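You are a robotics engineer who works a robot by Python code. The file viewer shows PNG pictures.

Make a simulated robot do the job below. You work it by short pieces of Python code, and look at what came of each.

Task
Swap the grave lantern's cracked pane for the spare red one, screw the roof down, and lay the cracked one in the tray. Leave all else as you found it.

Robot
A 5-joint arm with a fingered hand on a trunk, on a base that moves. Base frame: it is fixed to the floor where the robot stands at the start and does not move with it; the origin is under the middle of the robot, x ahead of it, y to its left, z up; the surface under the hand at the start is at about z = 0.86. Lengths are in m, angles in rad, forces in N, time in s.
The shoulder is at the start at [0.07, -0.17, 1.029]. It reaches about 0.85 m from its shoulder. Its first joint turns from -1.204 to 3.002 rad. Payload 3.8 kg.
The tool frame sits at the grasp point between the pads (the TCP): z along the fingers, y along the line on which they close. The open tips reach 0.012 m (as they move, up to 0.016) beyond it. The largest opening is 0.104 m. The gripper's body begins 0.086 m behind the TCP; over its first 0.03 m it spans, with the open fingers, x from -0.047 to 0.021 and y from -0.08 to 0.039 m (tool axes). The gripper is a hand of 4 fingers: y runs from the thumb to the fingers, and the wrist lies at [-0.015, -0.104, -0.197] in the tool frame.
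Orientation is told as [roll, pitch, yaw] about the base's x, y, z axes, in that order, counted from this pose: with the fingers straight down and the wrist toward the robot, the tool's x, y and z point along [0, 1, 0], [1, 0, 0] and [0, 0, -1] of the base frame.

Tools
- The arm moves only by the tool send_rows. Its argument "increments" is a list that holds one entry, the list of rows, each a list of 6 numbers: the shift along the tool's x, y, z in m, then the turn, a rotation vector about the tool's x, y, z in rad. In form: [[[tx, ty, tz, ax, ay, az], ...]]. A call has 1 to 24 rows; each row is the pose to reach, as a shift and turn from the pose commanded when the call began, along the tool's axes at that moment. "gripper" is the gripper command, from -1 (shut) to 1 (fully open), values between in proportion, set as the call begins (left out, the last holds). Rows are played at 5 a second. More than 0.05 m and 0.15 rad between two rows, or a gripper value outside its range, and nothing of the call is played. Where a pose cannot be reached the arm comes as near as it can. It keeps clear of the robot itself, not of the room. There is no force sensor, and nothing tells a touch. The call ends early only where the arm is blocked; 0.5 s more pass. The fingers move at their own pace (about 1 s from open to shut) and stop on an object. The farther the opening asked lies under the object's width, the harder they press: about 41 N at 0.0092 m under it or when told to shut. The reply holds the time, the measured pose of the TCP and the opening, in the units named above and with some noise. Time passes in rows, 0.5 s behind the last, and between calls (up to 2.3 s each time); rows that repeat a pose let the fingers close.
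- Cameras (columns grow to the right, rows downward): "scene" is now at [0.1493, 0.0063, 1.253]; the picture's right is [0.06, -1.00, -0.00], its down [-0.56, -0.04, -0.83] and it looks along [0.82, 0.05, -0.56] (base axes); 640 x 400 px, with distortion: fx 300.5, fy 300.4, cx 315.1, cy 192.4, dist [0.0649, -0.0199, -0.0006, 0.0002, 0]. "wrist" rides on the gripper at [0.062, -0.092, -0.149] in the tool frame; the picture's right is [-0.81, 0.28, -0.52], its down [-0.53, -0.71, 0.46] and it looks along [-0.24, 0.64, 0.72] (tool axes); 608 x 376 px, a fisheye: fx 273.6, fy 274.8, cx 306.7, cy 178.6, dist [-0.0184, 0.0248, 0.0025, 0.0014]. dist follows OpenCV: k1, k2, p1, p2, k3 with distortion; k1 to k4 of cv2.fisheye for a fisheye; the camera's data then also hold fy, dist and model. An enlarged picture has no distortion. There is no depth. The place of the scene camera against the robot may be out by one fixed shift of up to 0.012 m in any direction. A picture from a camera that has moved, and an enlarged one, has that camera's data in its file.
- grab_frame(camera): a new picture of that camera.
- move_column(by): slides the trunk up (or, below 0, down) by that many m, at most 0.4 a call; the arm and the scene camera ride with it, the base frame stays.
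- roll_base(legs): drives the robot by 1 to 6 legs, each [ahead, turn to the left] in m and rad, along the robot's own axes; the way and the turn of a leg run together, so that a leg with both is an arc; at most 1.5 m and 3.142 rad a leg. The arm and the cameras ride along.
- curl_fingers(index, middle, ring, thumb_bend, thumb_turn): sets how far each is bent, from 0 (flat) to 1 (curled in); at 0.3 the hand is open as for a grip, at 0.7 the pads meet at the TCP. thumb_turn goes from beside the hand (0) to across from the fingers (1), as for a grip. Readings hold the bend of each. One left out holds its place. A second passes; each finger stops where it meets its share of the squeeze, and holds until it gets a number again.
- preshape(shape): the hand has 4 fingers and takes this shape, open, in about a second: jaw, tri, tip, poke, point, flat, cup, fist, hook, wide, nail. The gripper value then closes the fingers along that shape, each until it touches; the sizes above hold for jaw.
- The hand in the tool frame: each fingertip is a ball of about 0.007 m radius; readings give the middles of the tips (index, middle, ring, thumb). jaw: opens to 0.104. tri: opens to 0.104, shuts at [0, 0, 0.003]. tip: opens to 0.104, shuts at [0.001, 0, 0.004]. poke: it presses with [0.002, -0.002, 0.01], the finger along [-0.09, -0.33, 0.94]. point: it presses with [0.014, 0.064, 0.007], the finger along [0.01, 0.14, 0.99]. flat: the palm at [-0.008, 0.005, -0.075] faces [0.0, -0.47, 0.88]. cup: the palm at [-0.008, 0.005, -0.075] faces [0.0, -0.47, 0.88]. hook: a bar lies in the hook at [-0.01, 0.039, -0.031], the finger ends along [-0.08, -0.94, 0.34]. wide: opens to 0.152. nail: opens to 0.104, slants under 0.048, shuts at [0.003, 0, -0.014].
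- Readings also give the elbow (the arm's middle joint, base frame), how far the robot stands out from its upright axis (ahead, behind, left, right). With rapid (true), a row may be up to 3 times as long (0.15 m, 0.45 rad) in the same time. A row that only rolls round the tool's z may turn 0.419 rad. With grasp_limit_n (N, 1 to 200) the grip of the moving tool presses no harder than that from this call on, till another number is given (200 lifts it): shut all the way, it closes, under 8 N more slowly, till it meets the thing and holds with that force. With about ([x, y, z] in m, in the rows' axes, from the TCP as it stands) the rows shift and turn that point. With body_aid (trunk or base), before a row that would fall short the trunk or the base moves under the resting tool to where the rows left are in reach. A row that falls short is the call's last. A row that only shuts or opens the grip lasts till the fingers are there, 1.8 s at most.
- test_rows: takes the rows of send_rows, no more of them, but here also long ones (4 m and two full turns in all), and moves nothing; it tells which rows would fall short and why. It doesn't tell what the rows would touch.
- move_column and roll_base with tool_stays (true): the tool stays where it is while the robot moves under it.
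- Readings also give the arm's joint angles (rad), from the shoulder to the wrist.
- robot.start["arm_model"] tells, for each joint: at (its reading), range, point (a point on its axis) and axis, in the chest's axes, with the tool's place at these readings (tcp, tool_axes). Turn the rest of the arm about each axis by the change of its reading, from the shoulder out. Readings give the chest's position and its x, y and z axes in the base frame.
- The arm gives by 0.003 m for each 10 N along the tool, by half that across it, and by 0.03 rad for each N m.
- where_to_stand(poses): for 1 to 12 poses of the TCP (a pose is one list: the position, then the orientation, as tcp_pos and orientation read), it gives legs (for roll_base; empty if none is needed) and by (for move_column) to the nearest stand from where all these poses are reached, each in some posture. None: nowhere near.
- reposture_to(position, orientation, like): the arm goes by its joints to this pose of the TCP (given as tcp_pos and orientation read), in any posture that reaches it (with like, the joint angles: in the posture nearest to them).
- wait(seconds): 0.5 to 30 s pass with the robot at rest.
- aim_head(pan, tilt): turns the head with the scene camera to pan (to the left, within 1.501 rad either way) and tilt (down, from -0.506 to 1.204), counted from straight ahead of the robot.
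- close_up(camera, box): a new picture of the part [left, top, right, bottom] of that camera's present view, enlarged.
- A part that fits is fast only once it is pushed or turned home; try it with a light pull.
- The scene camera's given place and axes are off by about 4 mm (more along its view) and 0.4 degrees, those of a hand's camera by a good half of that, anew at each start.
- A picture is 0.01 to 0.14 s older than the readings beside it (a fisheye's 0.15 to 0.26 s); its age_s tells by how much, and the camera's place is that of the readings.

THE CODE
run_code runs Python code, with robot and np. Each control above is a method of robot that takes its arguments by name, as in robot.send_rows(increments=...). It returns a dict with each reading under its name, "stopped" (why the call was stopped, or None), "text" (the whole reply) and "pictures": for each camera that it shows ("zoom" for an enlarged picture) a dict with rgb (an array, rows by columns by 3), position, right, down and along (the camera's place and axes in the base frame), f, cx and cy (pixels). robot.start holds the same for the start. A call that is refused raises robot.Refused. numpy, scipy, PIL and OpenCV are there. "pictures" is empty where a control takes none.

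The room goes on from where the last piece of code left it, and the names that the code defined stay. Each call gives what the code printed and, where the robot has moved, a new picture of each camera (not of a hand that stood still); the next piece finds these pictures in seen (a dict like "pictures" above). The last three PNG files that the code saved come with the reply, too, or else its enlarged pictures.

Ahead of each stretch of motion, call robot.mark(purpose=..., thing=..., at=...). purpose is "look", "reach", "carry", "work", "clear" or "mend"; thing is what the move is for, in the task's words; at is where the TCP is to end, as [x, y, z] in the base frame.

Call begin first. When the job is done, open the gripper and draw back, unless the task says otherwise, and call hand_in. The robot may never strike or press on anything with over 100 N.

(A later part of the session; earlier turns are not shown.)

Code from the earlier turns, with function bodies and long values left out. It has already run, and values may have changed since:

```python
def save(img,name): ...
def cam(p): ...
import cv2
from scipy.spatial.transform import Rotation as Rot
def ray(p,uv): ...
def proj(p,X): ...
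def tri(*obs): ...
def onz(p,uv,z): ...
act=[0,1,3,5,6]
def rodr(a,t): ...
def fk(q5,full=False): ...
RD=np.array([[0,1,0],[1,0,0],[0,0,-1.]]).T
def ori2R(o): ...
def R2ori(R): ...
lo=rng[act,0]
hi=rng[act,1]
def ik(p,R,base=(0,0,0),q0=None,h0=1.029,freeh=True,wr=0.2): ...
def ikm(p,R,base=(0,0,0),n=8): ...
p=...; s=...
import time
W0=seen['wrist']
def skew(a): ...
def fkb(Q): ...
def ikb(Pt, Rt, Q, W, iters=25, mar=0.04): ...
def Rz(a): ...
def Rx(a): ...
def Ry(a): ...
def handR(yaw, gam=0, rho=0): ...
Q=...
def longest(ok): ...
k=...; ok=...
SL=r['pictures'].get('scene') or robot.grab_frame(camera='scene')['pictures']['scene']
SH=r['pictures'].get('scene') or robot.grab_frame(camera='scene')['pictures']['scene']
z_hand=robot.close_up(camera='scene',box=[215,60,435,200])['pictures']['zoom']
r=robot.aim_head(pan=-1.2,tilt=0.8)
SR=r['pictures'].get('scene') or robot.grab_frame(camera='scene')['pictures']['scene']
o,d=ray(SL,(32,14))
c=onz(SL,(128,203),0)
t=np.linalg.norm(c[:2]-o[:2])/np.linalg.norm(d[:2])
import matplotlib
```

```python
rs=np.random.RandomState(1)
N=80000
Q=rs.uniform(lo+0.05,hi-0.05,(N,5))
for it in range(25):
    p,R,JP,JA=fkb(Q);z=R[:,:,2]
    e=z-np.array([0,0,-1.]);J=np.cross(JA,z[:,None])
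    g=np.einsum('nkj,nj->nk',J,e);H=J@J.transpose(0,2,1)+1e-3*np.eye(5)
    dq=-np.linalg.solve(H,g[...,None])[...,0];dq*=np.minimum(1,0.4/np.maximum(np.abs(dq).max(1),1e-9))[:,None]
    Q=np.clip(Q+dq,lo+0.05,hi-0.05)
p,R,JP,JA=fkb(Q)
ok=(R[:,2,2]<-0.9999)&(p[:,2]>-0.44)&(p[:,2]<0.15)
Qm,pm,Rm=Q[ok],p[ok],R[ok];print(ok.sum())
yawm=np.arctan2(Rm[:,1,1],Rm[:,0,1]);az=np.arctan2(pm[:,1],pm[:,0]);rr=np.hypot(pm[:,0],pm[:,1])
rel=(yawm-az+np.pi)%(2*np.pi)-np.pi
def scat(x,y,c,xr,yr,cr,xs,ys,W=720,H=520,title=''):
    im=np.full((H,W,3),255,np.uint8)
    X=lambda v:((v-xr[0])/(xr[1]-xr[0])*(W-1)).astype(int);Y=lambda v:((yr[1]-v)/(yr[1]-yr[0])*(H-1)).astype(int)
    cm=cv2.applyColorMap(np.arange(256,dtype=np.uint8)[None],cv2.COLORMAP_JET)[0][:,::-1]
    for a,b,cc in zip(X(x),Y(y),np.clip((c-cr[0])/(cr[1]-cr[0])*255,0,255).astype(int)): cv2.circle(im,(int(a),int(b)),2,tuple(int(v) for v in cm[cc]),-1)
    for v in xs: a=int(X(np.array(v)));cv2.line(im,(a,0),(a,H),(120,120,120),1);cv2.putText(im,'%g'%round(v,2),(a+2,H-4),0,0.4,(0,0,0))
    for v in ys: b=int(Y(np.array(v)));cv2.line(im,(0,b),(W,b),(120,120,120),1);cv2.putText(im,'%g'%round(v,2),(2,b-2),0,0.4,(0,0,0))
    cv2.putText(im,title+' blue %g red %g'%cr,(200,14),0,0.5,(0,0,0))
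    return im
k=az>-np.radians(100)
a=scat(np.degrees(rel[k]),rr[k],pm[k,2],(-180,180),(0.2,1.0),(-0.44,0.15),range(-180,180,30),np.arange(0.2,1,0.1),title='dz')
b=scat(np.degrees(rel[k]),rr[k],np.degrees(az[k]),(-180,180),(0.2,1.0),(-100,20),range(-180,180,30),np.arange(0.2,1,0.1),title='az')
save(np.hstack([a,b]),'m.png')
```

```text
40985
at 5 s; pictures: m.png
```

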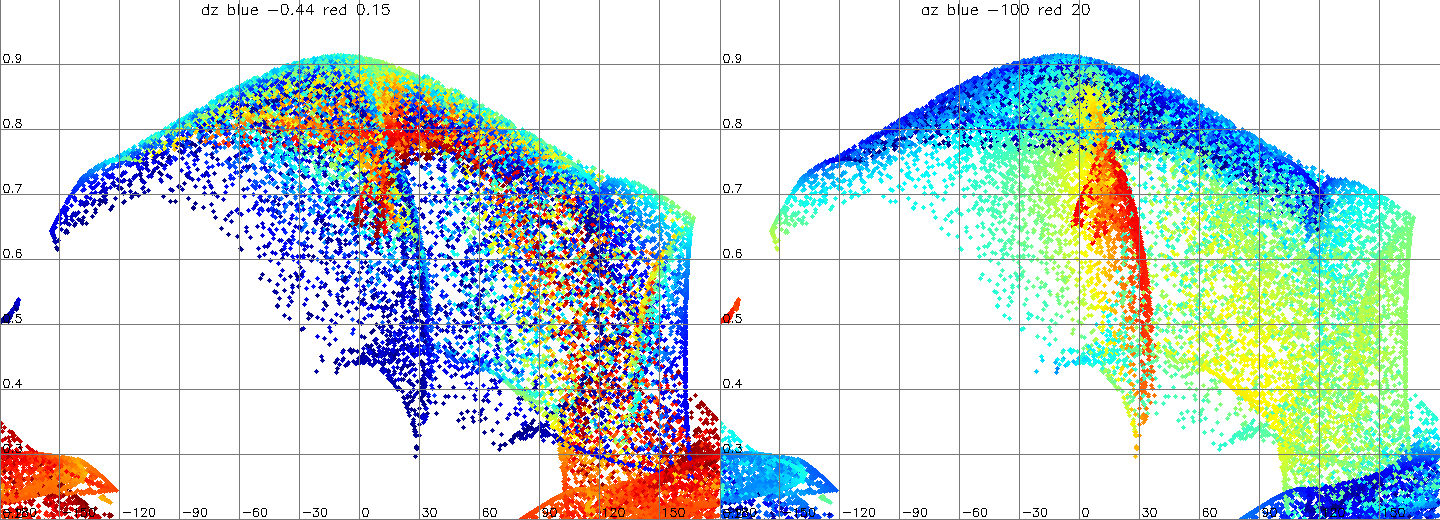

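```python
def handRb(yaw,gam=0.,rho=0.):
    return Rot.from_euler('z',np.asarray(yaw).reshape(-1,1)).as_matrix()@(Ry(gam)@RD@Ry(rho))
def strokes(Pp,Q0,yaw0,gam=0.,tg=4,tr=7,step=5,nmax=22,mar=0.06):
    W=np.array([0.06/tg,0.06/tr,0.08])
    out=[];QQ=[]
    for sg in(-1,1):
        Q=Q0.copy();alive=np.ones(len(Pp),bool);n=np.zeros(len(Pp))
        for i in range(nmax+1):
            idx=np.where(alive)[0]
            if not len(idx):break
            Qn,ep,er=ikb(Pp[idx],handRb(yaw0[idx]+sg*np.radians(step*i),gam),Q[idx],W,iters=6 if i else 12,mar=mar)
            e=np.degrees(er)
            good=(ep<0.0015)&(np.hypot(e[:,0]/tg,e[:,1]/tr)<1)&(np.abs(e[:,2])<3)&((np.abs(Qn-Q[idx]).max(1)<0.35)|(i==0))
            Q[idx]=Qn;alive[idx]=good;n[idx[good]]=i*step
        out.append(n)
    return out
k=np.where((az>-np.radians(85))&(rr>0.42)&(pm[:,2]>-0.43)&(pm[:,2]<0.1))[0];k=k[:9000];print(len(k))
t0=time.time()
a,b=strokes(pm[k],Qm[k],yawm[k],gam=np.radians(5));print(time.time()-t0)
L=a+b;cen=np.degrees(rel[k])+(b-a)/2
o=np.argsort(L)
save(np.hstack([scat(cen[o],rr[k][o],L[o],(-180,180),(0.4,1.0),(20,140),range(-180,180,30),np.arange(0.4,1,0.1),title='stroke'),scat(np.degrees(az[k][o]),pm[k,2][o],L[o],(-90,30),(-0.45,0.1),(20,140),range(-90,30,10),np.arange(-0.4,0.1,0.1),title='stroke')]),'m.png')
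for i in np.argsort(-L)[:40]: print(L[i],round(cen[i]),round(rr[k][i],3),round(np.degrees(az[k][i])),pm[k][i],Qm[k][i])
```

```text
9000
2.7770633697509766
135.0 89 0.453 -38 [ 0.3569 -0.2787 -0.3788] [-0.9113  1.875   2.2068 -0.2308  1.3315]
110.0 78 0.496 -43 [ 0.3628 -0.3386 -0.4099] [-0.9356  1.7518  2.0377 -0.1537  1.3253]
110.0 77 0.508 -43 [ 0.3685 -0.3491 -0.4102] [-0.9251  1.7329  2.0414 -0.2282  1.4086]
95.0 -17 0.834 -84 [ 0.0808 -0.8296 -0.0329] [ 1.9793  1.5574  0.6414 -1.703  -0.7208]
95.0 5 0.817 -76 [ 0.1961 -0.7929 -0.0053] [ 1.1415  1.4407  0.9471 -1.9571  0.7559]
95.0 -16 0.871 -82 [ 0.1178 -0.8625 -0.1319] [ 2.0133  1.569   0.2519 -1.3367 -0.7915]
95.0 -89 0.711 -48 [ 0.4731 -0.5311 -0.4206] [ 0.2987  0.6661  1.4017 -1.632   1.3786]
95.0 -11 0.866 -79 [ 0.1616 -0.8508 -0.0958] [ 1.0706  1.4408  0.5696 -1.6372  0.9112]
95.0 109 0.43 -38 [ 0.3393 -0.2649 -0.3816] [-0.9329  1.8668  2.2416 -0.2195  1.2429]
95.0 -15 0.849 -83 [ 0.0985 -0.8429 -0.065 ] [ 2.0056  1.5522  0.5036 -1.5893 -0.775 ]
90.0 -17 0.876 -84 [ 0.0921 -0.871  -0.1648] [ 1.9963  1.6201  0.1735 -1.22   -0.7546]
90.0 2 0.816 -77 [ 0.1813 -0.7957 -0.0019] [ 1.1425  1.4644  0.936  -1.9571  0.7564]
90.0 -13 0.881 -78 [ 0.1833 -0.8616 -0.1539] [ 1.0447  1.3751  0.4225 -1.4725  0.9589]
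90.0 72 0.495 -37 [ 0.3972 -0.2959 -0.3594] [-0.8614  1.9731  2.1207 -0.1589  1.4823]
90.0 -14 0.87 -82 [ 0.127  -0.8611 -0.1194] [ 2.0024  1.5482  0.2787 -1.3635 -0.7682]
85.0 -2 0.871 -71 [ 0.2845 -0.8234 -0.1014] [ 2.0312  1.3274  0.1129 -1.3188 -0.7987]
85.0 -13 0.881 -76 [ 0.2136 -0.8546 -0.1436] [ 1.9888  1.4466  0.0849 -1.2004 -0.7332]
85.0 5 0.814 -76 [ 0.1956 -0.7901  0.0074] [ 1.1882  1.4424  0.9737 -1.9571  0.6628]
85.0 -12 0.876 -79 [ 0.1685 -0.8596 -0.1254] [ 1.9937  1.4964  0.203  -1.3026 -0.7477]
85.0 -15 0.881 -80 [ 0.1516 -0.8681 -0.1678] [ 1.9808  1.5419  0.0849 -1.1543 -0.7234]
85.0 6 0.823 -73 [ 0.2382 -0.788   0.0005] [ 1.2311  1.3696  0.9695 -1.9057  0.5736]
85.0 70 0.459 -33 [ 0.3837 -0.2525 -0.3349] [-0.8259  2.0496  2.2972 -0.3362  1.5863]
85.0 4 0.852 -68 [ 0.3133 -0.7927 -0.0454] [ 2.0699  1.2464  0.2275 -1.5106 -0.8536]
85.0 -3 0.873 -70 [ 0.2919 -0.8231 -0.1076] [ 2.0249  1.3206  0.0849 -1.286  -0.7839]
85.0 0 0.854 -73 [ 0.2531 -0.8158 -0.0566] [ 1.1508  1.3355  0.7987 -1.7502  0.7194]
85.0 -2 0.818 -77 [ 0.1882 -0.796   0.0056] [ 2.041   1.375   0.616  -1.8154 -0.8307]
85.0 -8 0.857 -79 [ 0.1628 -0.8411 -0.0649] [ 1.1015  1.4586  0.6651 -1.7148  0.8433]
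85.0 -16 0.882 -80 [ 0.1596 -0.8677 -0.1646] [ 1.9745  1.5287  0.0849 -1.1548 -0.7102]
85.0 -13 0.876 -81 [ 0.1397 -0.8644 -0.1306] [ 1.9895  1.5372  0.2231 -1.3016 -0.741 ]
80.0 -6 0.855 -77 [ 0.1855 -0.8342 -0.0523] [ 2.0059  1.4267  0.4228 -1.5628 -0.7657]
80.0 -11 0.881 -76 [ 0.2082 -0.8565 -0.1459] [ 1.985   1.4546  0.0849 -1.1937 -0.7262]
80.0 -1 0.813 -78 [ 0.1626 -0.7969  0.0096] [ 1.1717  1.4954  0.9409 -1.9571  0.6997]
80.0 3 0.857 -70 [ 0.2984 -0.8036 -0.059 ] [ 1.1833  1.2664  0.8216 -1.7279  0.6424]
80.0 117 0.518 -39 [ 0.4049 -0.3236 -0.3663] [-0.8781  1.9677  1.9708  0.0638  1.3644]
80.0 112 0.519 -40 [ 0.3987 -0.3318 -0.378 ] [-0.891   1.9123  1.9881 -0.021   1.394 ]
80.0 -85 0.728 -49 [ 0.4778 -0.549  -0.3989] [ 0.3717  0.6885  1.346  -1.6798  1.3912]
80.0 -16 0.878 -85 [ 0.0786 -0.8749 -0.1533] [ 1.9593  1.6268  0.2166 -1.2344 -0.6794]
80.0 116 0.496 -36 [ 0.399  -0.2942 -0.355 ] [-0.8583  2.0075  2.0703 -0.0172  1.3939]
80.0 8 0.848 -67 [ 0.3307 -0.7806 -0.0306] [ 2.0749  1.209   0.242  -1.5437 -0.8487]
80.0 11 0.841 -65 [ 0.3604 -0.7597 -0.0289] [ 1.2651  1.1649  0.9467 -1.8038  0.4776]
at 5 s; pictures: m.png
```

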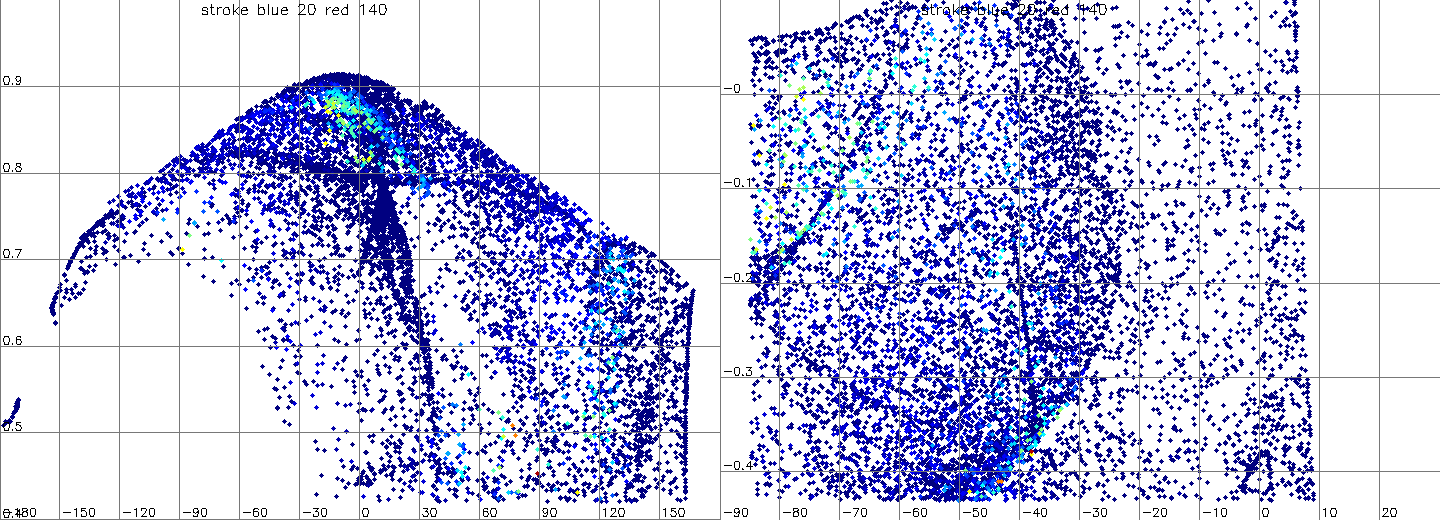

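```python
def sweep(G,q0,yaw_c,rel_range,gam,tg,tr,mar=0.06):
    # yaw_c per point; continuation both ways from the middle
    W=np.array([0.06/tg,0.06/tr,0.1]);n=len(rel_range);m=n//2
    E=np.zeros((n,len(G),3));EP=np.zeros((n,len(G)));QS=np.zeros((n,len(G),5))
    Qc,ep,er=ikb(G,handRb(yaw_c+rel_range[m],gam),np.tile(q0,(len(G),1)),W,iters=25,mar=mar)
    for rg in(range(m,n),range(m,-1,-1)):
        Q=Qc
        for i in rg:
            Q,ep,er=ikb(G,handRb(yaw_c+rel_range[i],gam),Q,W,iters=6,mar=mar);E[i]=er;EP[i]=ep;QS[i]=Q
    return np.degrees(E),EP,QS
fams={'out':([-0.8,1.9,1.9,0,1.35],120,np.arange(0.5,0.76,0.04),np.arange(-70,-20,1.5)),'f2':([0.3,0.67,1.4,-1.6,1.38],-75,np.arange(0.56,0.80,0.04),np.arange(-70,-25,1.5))}
t0=time.time()
for name,(q0,rc,rl,al) in fams.items():
  for gam in(0,5):
    for r_ in rl:
        A,Z=np.meshgrid(np.radians(al),np.arange(-0.43,-0.1,0.015));A=A.ravel();Z=Z.ravel()
        G=np.stack([r_*np.cos(A),r_*np.sin(A),Z],1);RR=np.radians(np.arange(-80,81,5))
        E,EP,QS=sweep(G,q0,A+np.radians(rc),RR,np.radians(gam),4,7)
        ok=(EP<0.0015)&(np.hypot(E[...,0]/4,E[...,1]/7)<1)&(np.abs(E[...,2])<3)
        b,e=longest(ok);k=np.argmax(b)
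        print(name,gam,round(r_,2),'stroke',(b[k]-1)*5,'rel',np.round(rc+np.degrees(RR[[e[k]-b[k]+1,e[k]]])),'az',round(np.degrees(A[k])),'dz',round(Z[k],3),QS[e[k]-b[k]+1,k].round(2),QS[e[k],k].round(2),'n',(b>=b[k]-2).sum())
print(time.time()-t0)
```

```text
out 0 0.5 stroke 75 rel [ 95. 170.] az -37 dz -0.34 [-0.86  2.07  1.91  0.36  1.31] [-1.09  2.5   1.6   0.99  0.3 ] n 2
out 0 0.54 stroke 70 rel [ 95. 165.] az -38 dz -0.325 [-0.85  2.07  1.75  0.52  1.35] [-1.09  2.46  1.46  1.11  0.38] n 5
out 0 0.58 stroke 70 rel [ 95. 165.] az -40 dz -0.31 [-0.84  2.08  1.62  0.63  1.37] [-1.09  2.42  1.32  1.2   0.35] n 7
out 0 0.62 stroke 75 rel [ 95. 170.] az -40 dz -0.25 [-0.77  2.14  1.45  0.85  1.46] [-1.09  2.46  1.07  1.49  0.31] n 7
out 0 0.66 stroke 70 rel [100. 170.] az -42 dz -0.175 [-0.72  2.2   1.21  1.13  1.47] [-1.09  2.47  0.76  1.78  0.35] n 14
out 0 0.7 stroke 50 rel [105. 155.] az -49 dz -0.175 [-0.82  2.1   0.89  1.39  1.38] [-1.09  2.28  0.61  1.77  0.55] n 28
out 0 0.74 stroke 30 rel [ 95. 125.] az -70 dz -0.28 [-0.97  1.63  0.46  1.46  1.34] [-1.07  1.69  0.46  1.55  0.81] n 351
out 5 0.5 stroke 80 rel [ 85. 165.] az -37 dz -0.355 [-0.9   2.11  1.97  0.16  1.47] [-1.09  2.49  1.66  0.85  0.36] n 4
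out 5 0.54 stroke 70 rel [ 90. 160.] az -37 dz -0.325 [-0.86  2.17  1.8   0.41  1.48] [-1.07  2.51  1.51  1.01  0.49] n 6
out 5 0.58 stroke 75 rel [ 80. 155.] az -40 dz -0.34 [-0.89  2.09  1.7   0.38  1.58] [-1.09  2.39  1.42  0.96  0.49] n 6
out 5 0.62 stroke 75 rel [ 85. 160.] az -40 dz -0.295 [-0.85  2.16  1.52  0.61  1.58] [-1.09  2.43  1.21  1.21  0.44] n 7
out 5 0.66 stroke 75 rel [ 90. 165.] az -40 dz -0.22 [-0.8   2.24  1.31  0.91  1.6 ] [-1.09  2.49  0.92  1.54  0.4 ] n 11
out 5 0.7 stroke 70 rel [ 90. 160.] az -43 dz -0.16 [-0.79  2.24  1.03  1.17  1.66] [-1.09  2.44  0.64  1.73  0.5 ] n 12
out 5 0.74 stroke 40 rel [ 95. 135.] az -58 dz -0.235 [-0.98  1.94  0.66  1.35  1.46] [-1.09  2.01  0.59  1.54  0.75] n 186
f2 0 0.56 stroke 40 rel [-50. -10.] az -48 dz -0.43 [-0.04  0.59  1.95 -1.95  1.73] [-0.22  0.7   2.07 -1.59  1.23] n 12
f2 0 0.6 stroke 35 rel [-60. -25.] az -49 dz -0.43 [ 0.04  0.62  1.8  -1.95  1.87] [-0.08  0.69  1.9  -1.7   1.37] n 28
f2 0 0.64 stroke 45 rel [-65. -20.] az -48 dz -0.43 [ 0.25  0.59  1.54 -1.95  1.77] [ 0.03  0.67  1.76 -1.6   1.2 ] n 5
f2 0 0.68 stroke 45 rel [-80. -35.] az -50 dz -0.43 [ 0.39  0.63  1.26 -1.95  1.95] [ 0.15  0.7   1.55 -1.66  1.37] n 9
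f2 0 0.72 stroke 70 rel [-120.  -50.] az -54 dz -0.415 [ 0.87  0.66  0.45 -1.86  2.41] [ 0.31  0.74  1.3  -1.74  1.5 ] n 4
f2 0 0.76 stroke 40 rel [-95. -55.] az -56 dz -0.385 [ 0.72  0.76  0.72 -1.83  2.04] [ 0.47  0.8   1.07 -1.73  1.47] n 52
f2 5 0.56 stroke 35 rel [-55. -20.] az -44 dz -0.43 [ 0.01  0.54  1.93 -1.95  1.77] [-0.06  0.58  1.99 -1.74  1.19] n 39
f2 5 0.6 stroke 40 rel [-60. -20.] az -43 dz -0.43 [ 0.18  0.52  1.73 -1.95  1.71] [ 0.06  0.56  1.84 -1.69  1.1 ] n 16
f2 5 0.64 stroke 45 rel [-70. -25.] az -44 dz -0.43 [ 0.3   0.54  1.52 -1.95  1.82] [ 0.16  0.59  1.68 -1.68  1.13] n 8
f2 5 0.68 stroke 50 rel [-85. -35.] az -46 dz -0.43 [ 0.51  0.55  1.16 -1.95  1.95] [ 0.28  0.61  1.48 -1.67  1.24] n 6
f2 5 0.72 stroke 90 rel [-135.  -45.] az -49 dz -0.4 [ 1.05  0.6   0.26 -1.81  2.63] [ 0.42  0.67  1.29 -1.74  1.32] n 7
f2 5 0.76 stroke 50 rel [-110.  -60.] az -54 dz -0.355 [ 0.9   0.73  0.6  -1.89  2.2 ] [ 0.62  0.77  1.03 -1.82  1.44] n 32
31.909261226654053
at 5 s; pictures: none, as the robot has not moved
```

```python
def ikh(Pt,Rt,Q,H,iters=30,mar=0.03,hr=(0.56,1.475)):
    # 5 joints + trunk, targets in base-aligned frame (z absolute)
    Q=Q.copy();H=H.copy();L=np.r_[lo+mar,hr[0]];U=np.r_[hi-mar,hr[1]]
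    X=np.c_[Q,H]
    for it in range(iters+1):
        p,R,JP,JA=fkb(X[:,:5]);pw=p+X[:,5:6]*np.array([0,0,1.])
        er=Rot.from_matrix(R@Rt.transpose(0,2,1)).as_rotvec()
        if it==iters:break
        e=np.c_[pw-Pt,0.2*er]
        J=np.concatenate([np.cross(JA,p[:,None]-JP),0.2*JA],2);J=np.concatenate([J,np.tile([[[0,0,1.,0,0,0]]],(len(X),1,1))],1)
        g=np.einsum('nkj,nj->nk',J,e);blk=((X<=L+1e-9)&(g>0))|((X>=U-1e-9)&(g<0));J=J*(~blk)[:,:,None];g=g*(~blk)
        d=-np.linalg.solve(J@J.transpose(0,2,1)+1e-6*np.eye(6),g[...,None])[...,0];d*=np.minimum(1,0.3/np.maximum(np.abs(d).max(1),1e-9))[:,None]
        X=np.clip(X+d,L,U)
    return X,np.linalg.norm(pw-Pt,axis=1),np.linalg.norm(er,axis=1)
def w2b(p,R,base):
    Rb=Rz(base[2]);return Rb.T@(np.array(p)-np.array([base[0],base[1],0])),Rb.T@R
def sols(p,R,base,n=24,tol=0.006):
    pb,Rb=w2b(p,R,base);rs=np.random.RandomState(0)
    X,ep,er=ikh(np.tile(pb,(n,1)),np.tile(Rb,(n,1,1)),rs.uniform(lo,hi,(n,5)),rs.uniform(1.0,1.45,n),iters=40)
    out=[]
    for x in X[(ep<0.001)&(er<tol)]:
        if not any(np.abs(x-s).max()<0.05 for s in out): out.append(x)
    return out
D=np.radians
T={'paneL':([0.566,0.035,1.015],175),'rack':([0.557,-0.245,0.98],85)}
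for bxy in[(0,0),(0.03,-0.12),(0.03,-0.22)]:
    for name,(p,yw) in T.items():
        print(bxy,name)
        for hd in range(10,80,5):
            s=sols(p,handR(D(yw)),(bxy[0],bxy[1],D(hd)))
            if s: print('  ',hd,[x.round(2) for x in s])
for gam in(0,5):
    for r_ in(0.52,0.56,0.6,0.64,0.68,0.72):
        A,Z=np.meshgrid(np.radians(np.arange(-56,-28,1.5)),np.arange(-0.42,-0.1,0.02));A=A.ravel();Z=Z.ravel()
        G=np.stack([r_*np.cos(A),r_*np.sin(A),Z],1);RR=np.radians(np.arange(-80,81,5))
        E,EP,QS=sweep(G,fams['out'][0],A+np.radians(120),RR,np.radians(gam),6,12,mar=0.04)
        ok=(EP<0.0015)&(np.hypot(E[...,0]/6,E[...,1]/12)<1)&(np.abs(E[...,2])<3)
        b,e=longest(ok);k=np.argmax(b)
        print(gam,round(r_,2),'stroke',(b[k]-1)*5,'rel',np.round(120+np.degrees(RR[[e[k]-b[k]+1,e[k]]])),'az',round(np.degrees(A[k])),'dz',round(Z[k],3),QS[e[k]-b[k]+1,k].round(2),QS[e[k],k].round(2),'n',(b>=b[k]-2).sum())
```

```text
(0, 0) paneL
(0, 0) rack
   15 [array([-0.35,  2.45,  1.11,  1.55,  1.63,  0.91]), array([-0.79,  2.21,  1.49,  0.86,  1.23,  1.23])]
   20 [array([-0.33,  2.46,  0.79,  1.83,  1.72,  0.83]), array([-0.91,  2.06,  1.46,  0.78,  1.13,  1.3 ])]
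   25 [array([-0.98,  1.93,  1.42,  0.75,  1.06,  1.35])]
   30 [array([-1.02,  1.81,  1.36,  0.74,  0.99,  1.38])]
   35 [array([-1.06,  1.69,  1.3 ,  0.75,  0.94,  1.41])]
   40 [array([-1.08,  1.57,  1.24,  0.77,  0.9 ,  1.43])]
   45 [array([-1.09,  1.46,  1.16,  0.81,  0.86,  1.45])]
   50 [array([-1.1 ,  1.35,  1.08,  0.85,  0.83,  1.46])]
   55 [array([-1.1 ,  1.25,  0.99,  0.91,  0.8 ,  1.48])]
(0.03, -0.12) paneL
   55 [array([-1.08,  2.46,  1.4 ,  1.15,  0.52,  1.33])]
(0.03, -0.12) rack
   20 [array([-0.14,  2.52,  1.49,  1.27,  1.84,  0.91]), array([-0.72,  2.24,  1.84,  0.49,  1.36,  1.25])]
   25 [array([-0.86,  2.08,  1.8 ,  0.41,  1.24,  1.32])]
   30 [array([-0.94,  1.94,  1.75,  0.37,  1.15,  1.36])]
   35 [array([-1.  ,  1.8 ,  1.7 ,  0.37,  1.07,  1.4 ])]
   40 [array([-1.03,  1.67,  1.63,  0.38,  1.01,  1.43])]
   45 [array([-1.06,  1.54,  1.57,  0.4 ,  0.95,  1.46])]
(0.03, -0.22) paneL
   65 [array([-0.56,  2.52,  1.01,  1.88,  0.96,  0.99]), array([-0.98,  2.4 ,  1.29,  1.27,  0.68,  1.27])]
   70 [array([-1.1 ,  2.28,  1.27,  1.18,  0.6 ,  1.34])]
(0.03, -0.22) rack
   25 [array([-0.24,  2.5 ,  1.84,  0.79,  1.85,  1.03]), array([-0.46,  2.41,  1.96,  0.51,  1.69,  1.14])]
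   30 [array([-0.74,  2.2 ,  1.96,  0.26,  1.46,  1.27])]
   35 [array([-0.86,  2.03,  1.92,  0.19,  1.34,  1.33])]
   40 [array([-0.93,  1.88,  1.86,  0.17,  1.24,  1.37])]
   45 [array([-0.98,  1.73,  1.8 ,  0.17,  1.16,  1.41])]
   50 [array([-1.01,  1.59,  1.74,  0.19,  1.08,  1.44])]
   55 [array([-1.03,  1.46,  1.66,  0.22,  1.02,  1.47])]
0 0.52 stroke 90 rel [ 70. 160.] az -41 dz -0.38 [-0.89  1.85  1.88  0.16  1.57] [-1.11  2.3   1.63  0.78  0.32] n 4
0 0.56 stroke 100 rel [ 75. 175.] az -38 dz -0.32 [-0.81  2.03  1.77  0.39  1.65] [-1.11  2.48  1.38  1.17  0.17] n 2
0 0.6 stroke 90 rel [ 85. 175.] az -40 dz -0.28 [-0.79  2.09  1.56  0.68  1.58] [-1.11  2.46  1.17  1.4   0.18] n 10
0 0.64 stroke 100 rel [ 80. 180.] az -40 dz -0.22 [-0.72  2.14  1.41  0.83  1.75] [-1.11  2.49  0.92  1.65  0.11] n 4
0 0.68 stroke 90 rel [ 85. 175.] az -42 dz -0.14 [-0.68  2.18  1.11  1.17  1.77] [-1.11  2.47  0.58  1.92  0.24] n 9
0 0.72 stroke 60 rel [ 90. 150.] az -54 dz -0.22 [-0.87  1.94  0.8   1.31  1.57] [-1.11  2.11  0.61  1.65  0.54] n 39
5 0.52 stroke 120 rel [ 40. 160.] az -40 dz -0.38 [-0.98  2.09  2.17 -0.6   2.08] [-1.11  2.37  1.66  0.72  0.34] n 1
5 0.56 stroke 105 rel [ 60. 165.] az -40 dz -0.36 [-0.89  2.    1.84  0.09  1.83] [-1.11  2.39  1.5   0.88  0.26] n 2
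5 0.6 stroke 105 rel [ 70. 175.] az -38 dz -0.3 [-0.83  2.14  1.64  0.45  1.82] [-1.11  2.49  1.24  1.25  0.16] n 3
5 0.64 stroke 100 rel [ 65. 165.] az -41 dz -0.3 [-0.85  2.1   1.5   0.52  1.89] [-1.11  2.4   1.16  1.21  0.3 ] n 7
5 0.68 stroke 105 rel [ 70. 175.] az -40 dz -0.2 [-0.77  2.23  1.28  0.84  1.95] [-1.11  2.5   0.8   1.63  0.19] n 6
5 0.72 stroke 80 rel [ 80. 160.] az -47 dz -0.18 [-0.84  2.14  0.92  1.18  1.8 ] [-1.11  2.33  0.6   1.69  0.42] n 27
at 5 s; pictures: none, as the robot has not moved
```

```python
NR=np.array([0.561,-0.016,1.046]);FL=np.array([0.667,0.072,1.046])
B=np.array([[x,y,D(h)] for x in(-0.01,0.02,0.05,0.08) for y in(-0.06,-0.1,-0.14,-0.18,-0.22) for h in np.arange(44,70,2)])
def best_strokes(B,nut,gam,tg=6,tr=11,wr=(75,190)):
    hs=np.arange(1.18,1.47,0.02);BB=np.repeat(B,len(hs),0);HH=np.tile(hs,len(B))
    d=nut[:2]-BB[:,:2];c,s=np.cos(BB[:,2]),np.sin(BB[:,2])
    G=np.stack([c*d[:,0]+s*d[:,1],-s*d[:,0]+c*d[:,1],nut[2]-HH],1)
    RR=D(np.arange(wr[0],wr[1]+1,5.))
    E,EP,QS=sweep(G,fams['out'][0],-BB[:,2],RR,D(gam),tg,tr,mar=0.04)
    ok=(EP<0.0015)&(np.hypot(E[...,0]/tg,E[...,1]/tr)<1)&(np.abs(E[...,2])<3)
    b,e=longest(ok);b=b.reshape(len(B),-1);e=e.reshape(len(B),-1);k=b.argmax(1);i=np.arange(len(B))
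    return (b[i,k]-1)*5,hs[k],wr[0]+5*e[i,k]
t0=time.time()
s1,h1,e1=best_strokes(B,NR,4);s2,h2,e2=best_strokes(B,FL,4);print(time.time()-t0)
def exact(B,p,R,q0=(-0.9,2.2,1.4,0.9,0.9)):
    pr=[w2b(p,R,b) for b in B]
    X,ep,er=ikh(np.array([a for a,b in pr]),np.array([b for a,b in pr]),np.tile(q0,(len(B),1)),np.full(len(B),1.35),iters=40)
    return X,ep,np.degrees(er)
XP,epP,erP=exact(B,T['paneL'][0],handR(D(175)));XR,epR,erR=exact(B,T['rack'][0],handR(D(85)))
for i in np.argsort(-(np.minimum(s1,s2)+0.1*(s1+s2)))[:45]:
    print(B[i,:2],round(np.degrees(B[i,2])),'NR',s1[i],round(h1[i],2),e1[i],'FL',s2[i],round(h2[i],2),e2[i],'pane',round(epP[i],3),round(erP[i],1),XP[i].round(2),'rack',round(epR[i],3),round(erR[i],1),XR[i,5].round(2))
```

```text
7.877809286117554
[ 0.08 -0.14] 58 NR 80 1.46 155 FL 100 1.32 190 pane 0.0 0.0 [-1.05  2.44  1.59  0.96  0.56  1.35] rack 0.031 5.7 1.48
[ 0.05 -0.1 ] 54 NR 75 1.46 150 FL 100 1.3 190 pane 0.0 0.0 [-1.12  2.45  1.48  1.04  0.48  1.36] rack 0.017 3.9 1.48
[ 0.08 -0.18] 60 NR 100 1.44 175 FL 75 1.26 175 pane 0.0 0.0 [-0.94  2.46  1.57  1.05  0.66  1.3 ] rack 0.029 5.3 1.48
[ 0.08 -0.22] 68 NR 75 1.46 165 FL 90 1.32 190 pane 0.0 0.0 [-1.03  2.34  1.49  1.01  0.66  1.34] rack 0.041 7.9 1.48
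[ 0.05 -0.22] 66 NR 75 1.44 170 FL 90 1.24 190 pane 0.0 0.0 [-1.    2.38  1.38  1.16  0.67  1.3 ] rack 0.03 6.2 1.48
[ 0.08 -0.22] 66 NR 75 1.44 175 FL 85 1.28 190 pane 0.0 0.0 [-0.98  2.39  1.5   1.05  0.69  1.31] rack 0.036 6.9 1.48
[ 0.08 -0.14] 56 NR 80 1.44 170 FL 75 1.28 170 pane 0.0 0.0 [-0.99  2.49  1.6   1.01  0.59  1.32] rack 0.026 4.7 1.48
[ 0.02 -0.14] 58 NR 70 1.44 160 FL 95 1.22 190 pane 0.0 0.0 [-1.09  2.42  1.33  1.19  0.53  1.32] rack 0.015 3.3 1.48
[ 0.02 -0.18] 62 NR 70 1.44 160 FL 90 1.18 190 pane 0.0 0.0 [-1.05  2.4   1.29  1.24  0.6   1.3 ] rack 0.02 4.3 1.48
[ 0.02 -0.14] 60 NR 70 1.46 150 FL 90 1.24 190 pane 0.001 0.5 [-1.12  2.37  1.32  1.17  0.51  1.34] rack 0.018 4.3 1.48
[ 0.05 -0.18] 60 NR 90 1.44 165 FL 70 1.18 170 pane 0.0 0.0 [-0.97  2.45  1.44  1.16  0.64  1.29] rack 0.023 4.5 1.48
[ 0.05 -0.22] 68 NR 70 1.46 155 FL 90 1.28 190 pane 0.0 0.0 [-1.05  2.33  1.36  1.12  0.64  1.33] rack 0.034 7.5 1.48
[ 0.05 -0.18] 62 NR 70 1.44 170 FL 90 1.26 190 pane 0.0 0.0 [-1.04  2.4   1.43  1.11  0.61  1.32] rack 0.027 5.7 1.48
[ 0.05 -0.18] 64 NR 70 1.46 160 FL 90 1.3 190 pane 0.0 0.0 [-1.09  2.36  1.41  1.08  0.58  1.35] rack 0.03 6.8 1.48
[ 0.05 -0.06] 50 NR 70 1.46 150 FL 85 1.3 170 pane 0.005 1.6 [-1.12  2.46  1.5   1.04  0.43  1.36] rack 0.011 2.6 1.48
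[ 0.08 -0.1 ] 54 NR 70 1.46 155 FL 85 1.32 175 pane 0.0 0.0 [-1.1   2.46  1.6   0.93  0.49  1.37] rack 0.026 5.0 1.48
[ 0.05 -0.14] 56 NR 85 1.44 165 FL 70 1.24 165 pane 0.0 0.0 [-1.01  2.48  1.48  1.11  0.57  1.31] rack 0.019 3.8 1.48
[ 0.08 -0.22] 64 NR 80 1.42 185 FL 70 1.22 175 pane 0.0 0.0 [-0.9   2.44  1.52  1.11  0.73  1.27] rack 0.032 5.5 1.48
[ 0.05 -0.1 ] 52 NR 75 1.44 160 FL 70 1.22 165 pane 0.0 0.0 [-1.06  2.5   1.5   1.08  0.51  1.33] rack 0.014 2.9 1.48
[ 0.08 -0.1 ] 52 NR 70 1.44 165 FL 70 1.28 165 pane 0.0 0.0 [-1.04  2.51  1.62  0.97  0.52  1.34] rack 0.022 4.0 1.48
[ 0.02 -0.1 ] 56 NR 65 1.46 150 FL 95 1.28 185 pane 0.005 2.1 [-1.12  2.38  1.35  1.17  0.47  1.34] rack 0.013 3.0 1.48
[ 0.05 -0.14] 58 NR 65 1.44 165 FL 95 1.28 190 pane 0.0 0.0 [-1.08  2.43  1.46  1.07  0.54  1.34] rack 0.023 4.9 1.48
[ 0.08 -0.18] 64 NR 65 1.46 160 FL 95 1.34 190 pane 0.0 0.0 [-1.07  2.37  1.54  0.97  0.6   1.35] rack 0.038 7.4 1.48
[-0.01 -0.1 ] 56 NR 65 1.44 155 FL 90 1.18 185 pane 0.005 2.3 [-1.12  2.38  1.21  1.31  0.47  1.32] rack 0.004 1.0 1.48
[ 0.08 -0.18] 62 NR 65 1.44 170 FL 90 1.3 190 pane 0.0 0.0 [-1.01  2.41  1.55  1.    0.63  1.33] rack 0.034 6.3 1.48
[ 0.02 -0.18] 64 NR 65 1.44 165 FL 90 1.24 190 pane 0.0 0.0 [-1.1   2.35  1.28  1.2   0.57  1.33] rack 0.023 5.4 1.48
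[ 0.02 -0.1 ] 54 NR 65 1.44 155 FL 85 1.24 175 pane 0.001 0.3 [-1.12  2.45  1.35  1.16  0.47  1.34] rack 0.009 2.1 1.48
[ 0.02 -0.22] 68 NR 65 1.44 165 FL 85 1.18 190 pane 0.0 0.0 [-1.06  2.33  1.23  1.25  0.63  1.31] rack 0.027 6.2 1.48
[ 0.02 -0.06] 50 NR 65 1.44 155 FL 80 1.26 165 pane 0.005 2.0 [-1.12  2.46  1.37  1.17  0.43  1.34] rack 0.003 0.7 1.48
[ 0.05 -0.06] 48 NR 65 1.44 155 FL 75 1.26 160 pane 0.0 0.0 [-1.12  2.52  1.5   1.05  0.44  1.35] rack 0.008 1.7 1.48
[-0.01 -0.06] 52 NR 60 1.44 150 FL 95 1.2 185 pane 0.008 3.8 [-1.12  2.4   1.23  1.32  0.42  1.32] rack 0.0 0.0 1.47
[ 0.05 -0.14] 60 NR 60 1.46 155 FL 95 1.32 185 pane 0.0 0.0 [-1.12  2.38  1.45  1.04  0.52  1.36] rack 0.026 6.0 1.48
[ 0.02 -0.06] 52 NR 60 1.46 145 FL 95 1.28 185 pane 0.009 3.8 [-1.12  2.4   1.36  1.18  0.43  1.34] rack 0.006 1.5 1.48
[ 0.08 -0.1 ] 50 NR 90 1.44 165 FL 60 1.22 155 pane 0.002 1.1 [-0.95  2.54  1.65  1.02  0.55  1.3 ] rack 0.018 3.0 1.48
[-0.01 -0.1 ] 58 NR 60 1.46 145 FL 85 1.18 185 pane 0.008 4.0 [-1.12  2.32  1.2   1.31  0.46  1.32] rack 0.007 1.8 1.48
[-0.01 -0.06] 54 NR 60 1.46 140 FL 85 1.18 185 pane 0.012 5.6 [-1.12  2.34  1.22  1.33  0.42  1.32] rack 0.001 0.1 1.48
[ 0.02 -0.18] 66 NR 60 1.46 155 FL 80 1.22 190 pane 0.002 0.8 [-1.12  2.3   1.27  1.19  0.55  1.34] rack 0.026 6.5 1.48
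[ 0.08 -0.06] 46 NR 80 1.44 160 FL 60 1.24 150 pane 0.003 2.3 [-1.01  2.54  1.66  0.98  0.46  1.33] rack 0.013 2.3 1.48
[-0.01 -0.14] 62 NR 60 1.46 145 FL 80 1.18 185 pane 0.005 2.4 [-1.12  2.31  1.17  1.32  0.51  1.32] rack 0.013 3.3 1.48
[ 0.05 -0.1 ] 56 NR 55 1.46 150 FL 95 1.32 185 pane 0.005 1.7 [-1.12  2.39  1.47  1.04  0.47  1.36] rack 0.021 4.8 1.48
[ 0.08 -0.18] 58 NR 95 1.42 185 FL 55 1.18 155 pane 0.0 0.0 [-0.83  2.52  1.58  1.15  0.72  1.24] rack 0.024 4.1 1.48
[ 0.05 -0.18] 66 NR 55 1.46 160 FL 85 1.3 190 pane 0.001 0.3 [-1.12  2.31  1.4   1.06  0.56  1.36] rack 0.033 8.0 1.48
[ 0.08 -0.06] 50 NR 55 1.46 150 FL 85 1.32 175 pane 0.004 1.1 [-1.12  2.48  1.62  0.92  0.44  1.37] rack 0.021 4.2 1.48
[ 0.02 -0.14] 62 NR 55 1.46 150 FL 85 1.28 185 pane 0.005 2.3 [-1.12  2.31  1.31  1.18  0.51  1.35] rack 0.021 5.3 1.48
[ 0.08 -0.14] 54 NR 80 1.42 175 FL 55 1.18 155 pane 0.0 0.0 [-0.89  2.53  1.62  1.08  0.64  1.27] rack 0.021 3.8 1.48
at 5 s; pictures: none, as the robot has not moved
```

```python
w_base=robot.close_up(camera='wrist',box=[40,290,190,376])['pictures']['zoom']
for z in(0.15,0.2,0.25,0.3):
    print(z,'shelf',onz(SL,(398,318),z),onz(SL,(432,398),z),'base',onz(W0,(78,372),z),onz(W0,(112,363),z),onz(W0,(150,374),z))
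for gam in(0,5):
  for q0 in([1.1,1.44,0.6,-1.6,0.8],[2.0,1.5,0.4,-1.5,-0.77]):
    for r_ in(0.80,0.83,0.86,0.88):
        A,Z=np.meshgrid(np.radians(np.arange(-90,-56,2)),np.arange(-0.24,0.06,0.02));A=A.ravel();Z=Z.ravel()
        G=np.stack([r_*np.cos(A),r_*np.sin(A),Z],1);RR=np.radians(np.arange(-80,81,5))
        E,EP,QS=sweep(G,q0,A+np.radians(-10),RR,np.radians(gam),6,11,mar=0.04)
        ok=(EP<0.0015)&(np.hypot(E[...,0]/6,E[...,1]/11)<1)&(np.abs(E[...,2])<3)
        b,e=longest(ok);k=np.argmax(b)
        print(gam,round(r_,2),'stroke',(b[k]-1)*5,'rel',np.round(-10+np.degrees(RR[[e[k]-b[k]+1,e[k]]])),'az',round(np.degrees(A[k])),'dz',round(Z[k],3),QS[e[k]-b[k]+1,k].round(2),QS[e[k],k].round(2),'n>=100',(b>=21).sum())
```

```text
0.15 shelf [0.615  0.5744 0.15  ] [0.5632 0.3142 0.15  ] base [0.1305 0.2342 0.15  ] [0.2392 0.1268 0.15  ] [ 0.2738 -0.0317  0.15  ]
0.2 shelf [0.5908 0.5524 0.2   ] [0.5414 0.304  0.2   ] base [0.1453 0.2275 0.2   ] [0.2497 0.1244 0.2   ] [ 0.2829 -0.0279  0.2   ]
0.25 shelf [0.5667 0.5303 0.25  ] [0.5196 0.2938 0.25  ] base [0.1601 0.2207 0.25  ] [0.2602 0.1219 0.25  ] [ 0.2921 -0.0241  0.25  ]
0.3 shelf [0.5426 0.5083 0.3   ] [0.4979 0.2836 0.3   ] base [0.1749 0.214  0.3   ] [0.2707 0.1195 0.3   ] [ 0.3012 -0.0202  0.3   ]
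0 0.8 stroke 95 rel [-60.  35.] az -90 dz 0.02 [ 0.97  1.74  0.7  -1.97  0.96] [ 1.95  1.64  0.95 -1.88 -0.85] n>=100 0
0 0.83 stroke 115 rel [-80.  35.] az -90 dz -0.02 [ 0.96  1.7   0.56 -1.87  1.41] [ 1.97  1.65  0.78 -1.72 -0.87] n>=100 10
0 0.86 stroke 115 rel [-70.  45.] az -84 dz -0.06 [ 1.    1.55  0.58 -1.74  1.32] [ 2.05  1.55  0.51 -1.56 -1.06] n>=100 16
0 0.88 stroke 115 rel [-70.  45.] az -86 dz -0.18 [ 0.96  1.49  0.17 -1.36  1.41] [ 2.1   1.67  0.18 -1.2  -1.16] n>=100 28
0 0.8 stroke 95 rel [-60.  35.] az -90 dz 0.02 [ 0.97  1.74  0.7  -1.97  0.96] [ 1.95  1.64  0.95 -1.88 -0.85] n>=100 0
0 0.83 stroke 115 rel [-80.  35.] az -90 dz -0.02 [ 0.96  1.7   0.56 -1.87  1.41] [ 1.97  1.65  0.78 -1.72 -0.87] n>=100 10
0 0.86 stroke 115 rel [-70.  45.] az -84 dz -0.06 [ 1.    1.55  0.58 -1.74  1.32] [ 2.05  1.55  0.51 -1.56 -1.06] n>=100 16
0 0.88 stroke 115 rel [-70.  45.] az -86 dz -0.18 [ 0.96  1.49  0.17 -1.36  1.41] [ 2.1   1.67  0.18 -1.2  -1.16] n>=100 28
5 0.8 stroke 95 rel [-60.  35.] az -90 dz -0.0 [ 1.12  1.73  0.67 -1.97  0.96] [ 1.89  1.65  0.87 -1.88 -0.84] n>=100 0
5 0.83 stroke 130 rel [-85.  45.] az -90 dz -0.06 [ 1.03  1.67  0.45 -1.84  1.5 ] [ 1.97  1.67  0.65 -1.7  -1.06] n>=100 29
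5 0.86 stroke 130 rel [-80.  50.] az -88 dz -0.18 [ 1.02  1.54  0.13 -1.45  1.53] [ 2.04  1.7   0.23 -1.33 -1.22] n>=100 45
5 0.88 stroke 110 rel [-70.  40.] az -82 dz -0.18 [ 1.05  1.43  0.25 -1.43  1.39] [ 1.96  1.57  0.08 -1.15 -1.  ] n>=100 21
5 0.8 stroke 95 rel [-60.  35.] az -90 dz -0.0 [ 1.12  1.73  0.67 -1.97  0.96] [ 1.89  1.65  0.87 -1.88 -0.84] n>=100 0
5 0.83 stroke 130 rel [-85.  45.] az -90 dz -0.06 [ 1.03  1.67  0.45 -1.84  1.5 ] [ 1.97  1.67  0.65 -1.7  -1.06] n>=100 29
5 0.86 stroke 130 rel [-80.  50.] az -88 dz -0.18 [ 1.02  1.54  0.13 -1.45  1.53] [ 2.04  1.7   0.23 -1.33 -1.22] n>=100 45
5 0.88 stroke 110 rel [-70.  40.] az -82 dz -0.18 [ 1.05  1.43  0.25 -1.43  1.39] [ 1.96  1.57  0.08 -1.15 -1.  ] n>=100 21
at 5 s; pictures: 034_zoom.png
```

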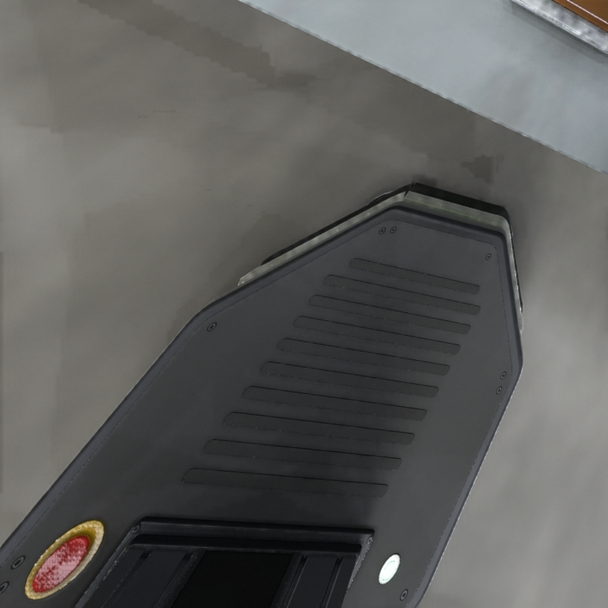

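```python
from scipy.interpolate import CubicSpline, PchipInterpolator
ST=dict(robot.start)
def upd(r,show=True):
    global ST
    ST=r
    if show: print('t',r['time_s'],'tcp',r['tcp_pos'],'ori',np.degrees(r['orientation']).round(1),'w',r['gripper_width'],'q',np.array(r['joint angles'])[act],'chest',r['chest position'],'hd',round(np.degrees(chest()[2]),2),'stopped',r['stopped'])
    return r
def chest():
    A=np.array(ST['chest axes']).T;return np.array(ST['chest position']),A,np.arctan2(A[1,0],A[0,0])
def qnow(): return np.array(ST['joint angles'])[act]
def meas(): return np.array(ST['tcp_pos']),ori2R(ST['orientation'])
def fkw(q):
    c,A,_=chest();p,R=fk(q);return A@p+c,A@R
def torows(poses,pc,Rc): return [[float(v) for v in np.r_[Rc.T@(p-pc),Rot.from_matrix(Rc.T@R).as_rotvec()]] for p,R in poses]
r=robot.test_rows(increments=[[[0,0,0,0,0,0]]]);print(r)
FK=[k for k in r if 'fingertips' in k]
def qpath(wps,dp=0.04,dr=0.13,dq=0.2):
    wps=np.array(wps);s=np.r_[0,np.cumsum(np.linalg.norm(np.diff(wps,axis=0),axis=1))]
    f=PchipInterpolator(s,wps);ss=np.linspace(0,s[-1],600);Q=f(ss);p,R,_,_=fkb(Q)
    c=np.maximum.reduce([np.linalg.norm(np.diff(p,axis=0),axis=1)/dp,np.linalg.norm(Rot.from_matrix(R[1:]@R[:-1].transpose(0,2,1)).as_rotvec(),axis=1)/dr,np.abs(np.diff(Q,axis=0)).max(1)/dq])
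    c=np.r_[0,np.cumsum(c)];n=int(np.ceil(c[-1]))
    return f(np.interp(np.linspace(0,c[-1],n+1),c,ss))[1:]
Bst=(0.075,-0.16,D(59));h=1.429
pb,Rb=w2b(NR+[0,0,0.11],handR(D(115),D(4)),Bst)
qg,ep,er=ikb((pb-[0,0,h])[None],Rb[None],np.array([fams['out'][0]]),np.array([0.01,0.01,0.1]),iters=40);print(qg,ep,np.degrees(er))
qs=qnow()
wps=[qs,[1.5,0.62,0.85,-1.25,0.5],[0.35,1.5,1.55,-0.5,0.95],qg[0]]
QP=qpath(wps);print(len(QP))
p,R,JP,JA=fkb(QP)
for i in range(len(QP)): print(QP[i].round(2),(Rz(Bst[2])@p[i]+[Bst[0],Bst[1],h]).round(3),R[i][:,2].round(2))
```

```text
{'stopped': None, 'text': 'every row is in reach\nfingertips at the last pose, as now bent (base frame): [[0.656, 0.01, 1.26], [0.657, -0.007, 1.259], [0.657, -0.024, 1.263], [0.539, 0.004, 1.261]]', 'every row is in reach': '', 'fingertips at the last pose, as now bent (base frame)': [[0.656, 0.01, 1.26], [0.657, -0.007, 1.259], [0.657, -0.024, 1.263], [0.539, 0.004, 1.261]], 'pictures': {}}
[[-0.7777  1.8861  1.571   1.062   1.5308]] [0.0003] [[-18.3125  28.8162  -0.237 ]]
45
[ 2.18 -0.2   0.35 -1.84  0.27] [0.42  0.359 1.661] [ 0.03  0.06 -1.  ]
[ 2.14 -0.14  0.38 -1.8   0.28] [0.459 0.362 1.657] [ 0.07  0.1  -0.99]
[ 2.09 -0.08  0.41 -1.76  0.3 ] [0.499 0.362 1.652] [ 0.11  0.14 -0.98]
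[ 2.05 -0.02  0.45 -1.72  0.31] [0.538 0.359 1.644] [ 0.15  0.18 -0.97]
[ 2.01  0.03  0.48 -1.68  0.32] [0.576 0.354 1.636] [ 0.19  0.2  -0.96]
[ 1.97  0.09  0.51 -1.65  0.34] [0.614 0.347 1.626] [ 0.23  0.21 -0.95]
[ 1.93  0.14  0.54 -1.61  0.35] [0.651 0.337 1.615] [ 0.27  0.22 -0.94]
[ 1.89  0.19  0.57 -1.57  0.36] [0.687 0.325 1.603] [ 0.31  0.22 -0.93]
[ 1.85  0.24  0.6  -1.53  0.38] [0.722 0.311 1.59 ] [ 0.34  0.21 -0.92]
[ 1.8   0.29  0.64 -1.5   0.39] [0.755 0.294 1.577] [ 0.38  0.19 -0.9 ]
[ 1.76  0.35  0.67 -1.46  0.41] [0.788 0.275 1.564] [ 0.42  0.17 -0.89]
[ 1.71  0.4   0.7  -1.42  0.42] [0.818 0.254 1.55 ] [ 0.45  0.14 -0.88]
[ 1.67  0.45  0.73 -1.38  0.44] [0.848 0.231 1.537] [ 0.48  0.1  -0.87]
[ 1.62  0.5   0.77 -1.34  0.46] [0.875 0.205 1.524] [ 0.5   0.05 -0.86]
[ 1.56  0.56  0.81 -1.3   0.48] [0.901 0.177 1.513] [ 0.52 -0.   -0.85]
[ 1.51  0.61  0.84 -1.26  0.5 ] [0.925 0.147 1.502] [ 0.54 -0.06 -0.84]
[ 1.45  0.67  0.88 -1.21  0.52] [0.946 0.115 1.493] [ 0.55 -0.13 -0.82]
[ 1.39  0.73  0.93 -1.17  0.54] [0.965 0.081 1.487] [ 0.56 -0.2  -0.8 ]
[ 1.32  0.79  0.98 -1.12  0.57] [0.981 0.044 1.485] [ 0.56 -0.29 -0.78]
[ 1.24  0.86  1.05 -1.07  0.59] [0.993 0.006 1.488] [ 0.55 -0.38 -0.74]
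[ 1.15  0.95  1.12 -1.02  0.63] [ 1.    -0.032  1.496] [ 0.54 -0.48 -0.69]
[ 1.04  1.04  1.2  -0.96  0.67] [ 1.    -0.064  1.511] [ 0.53 -0.57 -0.62]
[ 0.93  1.12  1.28 -0.9   0.71] [ 0.994 -0.084  1.529] [ 0.53 -0.65 -0.55]
[ 0.82  1.2   1.36 -0.84  0.75] [ 0.984 -0.09   1.545] [ 0.53 -0.7  -0.47]
[ 0.72  1.28  1.42 -0.77  0.8 ] [ 0.971 -0.084  1.557] [ 0.55 -0.73 -0.4 ]
[ 0.61  1.35  1.48 -0.7   0.84] [ 0.957 -0.069  1.562] [ 0.58 -0.74 -0.35]
[ 0.5   1.42  1.52 -0.62  0.88] [ 0.944 -0.048  1.557] [ 0.62 -0.72 -0.32]
[ 0.39  1.48  1.55 -0.54  0.93] [ 0.932 -0.024  1.542] [ 0.66 -0.68 -0.32]
[ 0.28  1.53  1.55 -0.44  0.98] [ 0.923 -0.002  1.517] [ 0.69 -0.63 -0.34]
[ 0.19  1.58  1.56 -0.34  1.03] [0.912 0.019 1.49 ] [ 0.72 -0.57 -0.38]
[ 0.09  1.62  1.56 -0.24  1.07] [0.898 0.039 1.461] [ 0.74 -0.51 -0.44]
[ 0.01  1.65  1.56 -0.14  1.11] [0.881 0.056 1.431] [ 0.75 -0.43 -0.5 ]
[-0.07  1.69  1.56 -0.05  1.15] [0.862 0.069 1.4  ] [ 0.75 -0.35 -0.56]
[-0.14  1.72  1.56  0.05  1.18] [0.841 0.08  1.369] [ 0.73 -0.27 -0.63]
[-0.21  1.75  1.57  0.14  1.22] [0.818 0.086 1.339] [ 0.69 -0.19 -0.7 ]
[-0.28  1.77  1.57  0.24  1.25] [0.793 0.089 1.309] [ 0.64 -0.11 -0.76]
[-0.34  1.79  1.57  0.33  1.29] [0.768 0.088 1.281] [ 0.57 -0.03 -0.82]
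[-0.4   1.81  1.57  0.42  1.32] [0.742 0.084 1.255] [ 0.49  0.04 -0.87]
[-0.46  1.83  1.57  0.51  1.35] [0.715 0.076 1.232] [ 0.4   0.12 -0.91]
[-0.52  1.84  1.57  0.61  1.38] [0.688 0.066 1.211] [ 0.3   0.19 -0.94]
[-0.57  1.86  1.57  0.7   1.41] [0.661 0.053 1.194] [ 0.19  0.25 -0.95]
[-0.63  1.87  1.57  0.79  1.44] [0.634 0.038 1.179] [ 0.08  0.32 -0.95]
[-0.68  1.88  1.57  0.88  1.47] [0.609 0.022 1.168] [-0.03  0.37 -0.93]
[-0.73  1.88  1.57  0.97  1.5 ] [0.584 0.004 1.16 ] [-0.15  0.42 -0.89]
[-0.78  1.89  1.57  1.06  1.53] [ 0.561 -0.016  1.156] [-0.26  0.47 -0.85]
at 5 s; pictures: scene, wrist
```

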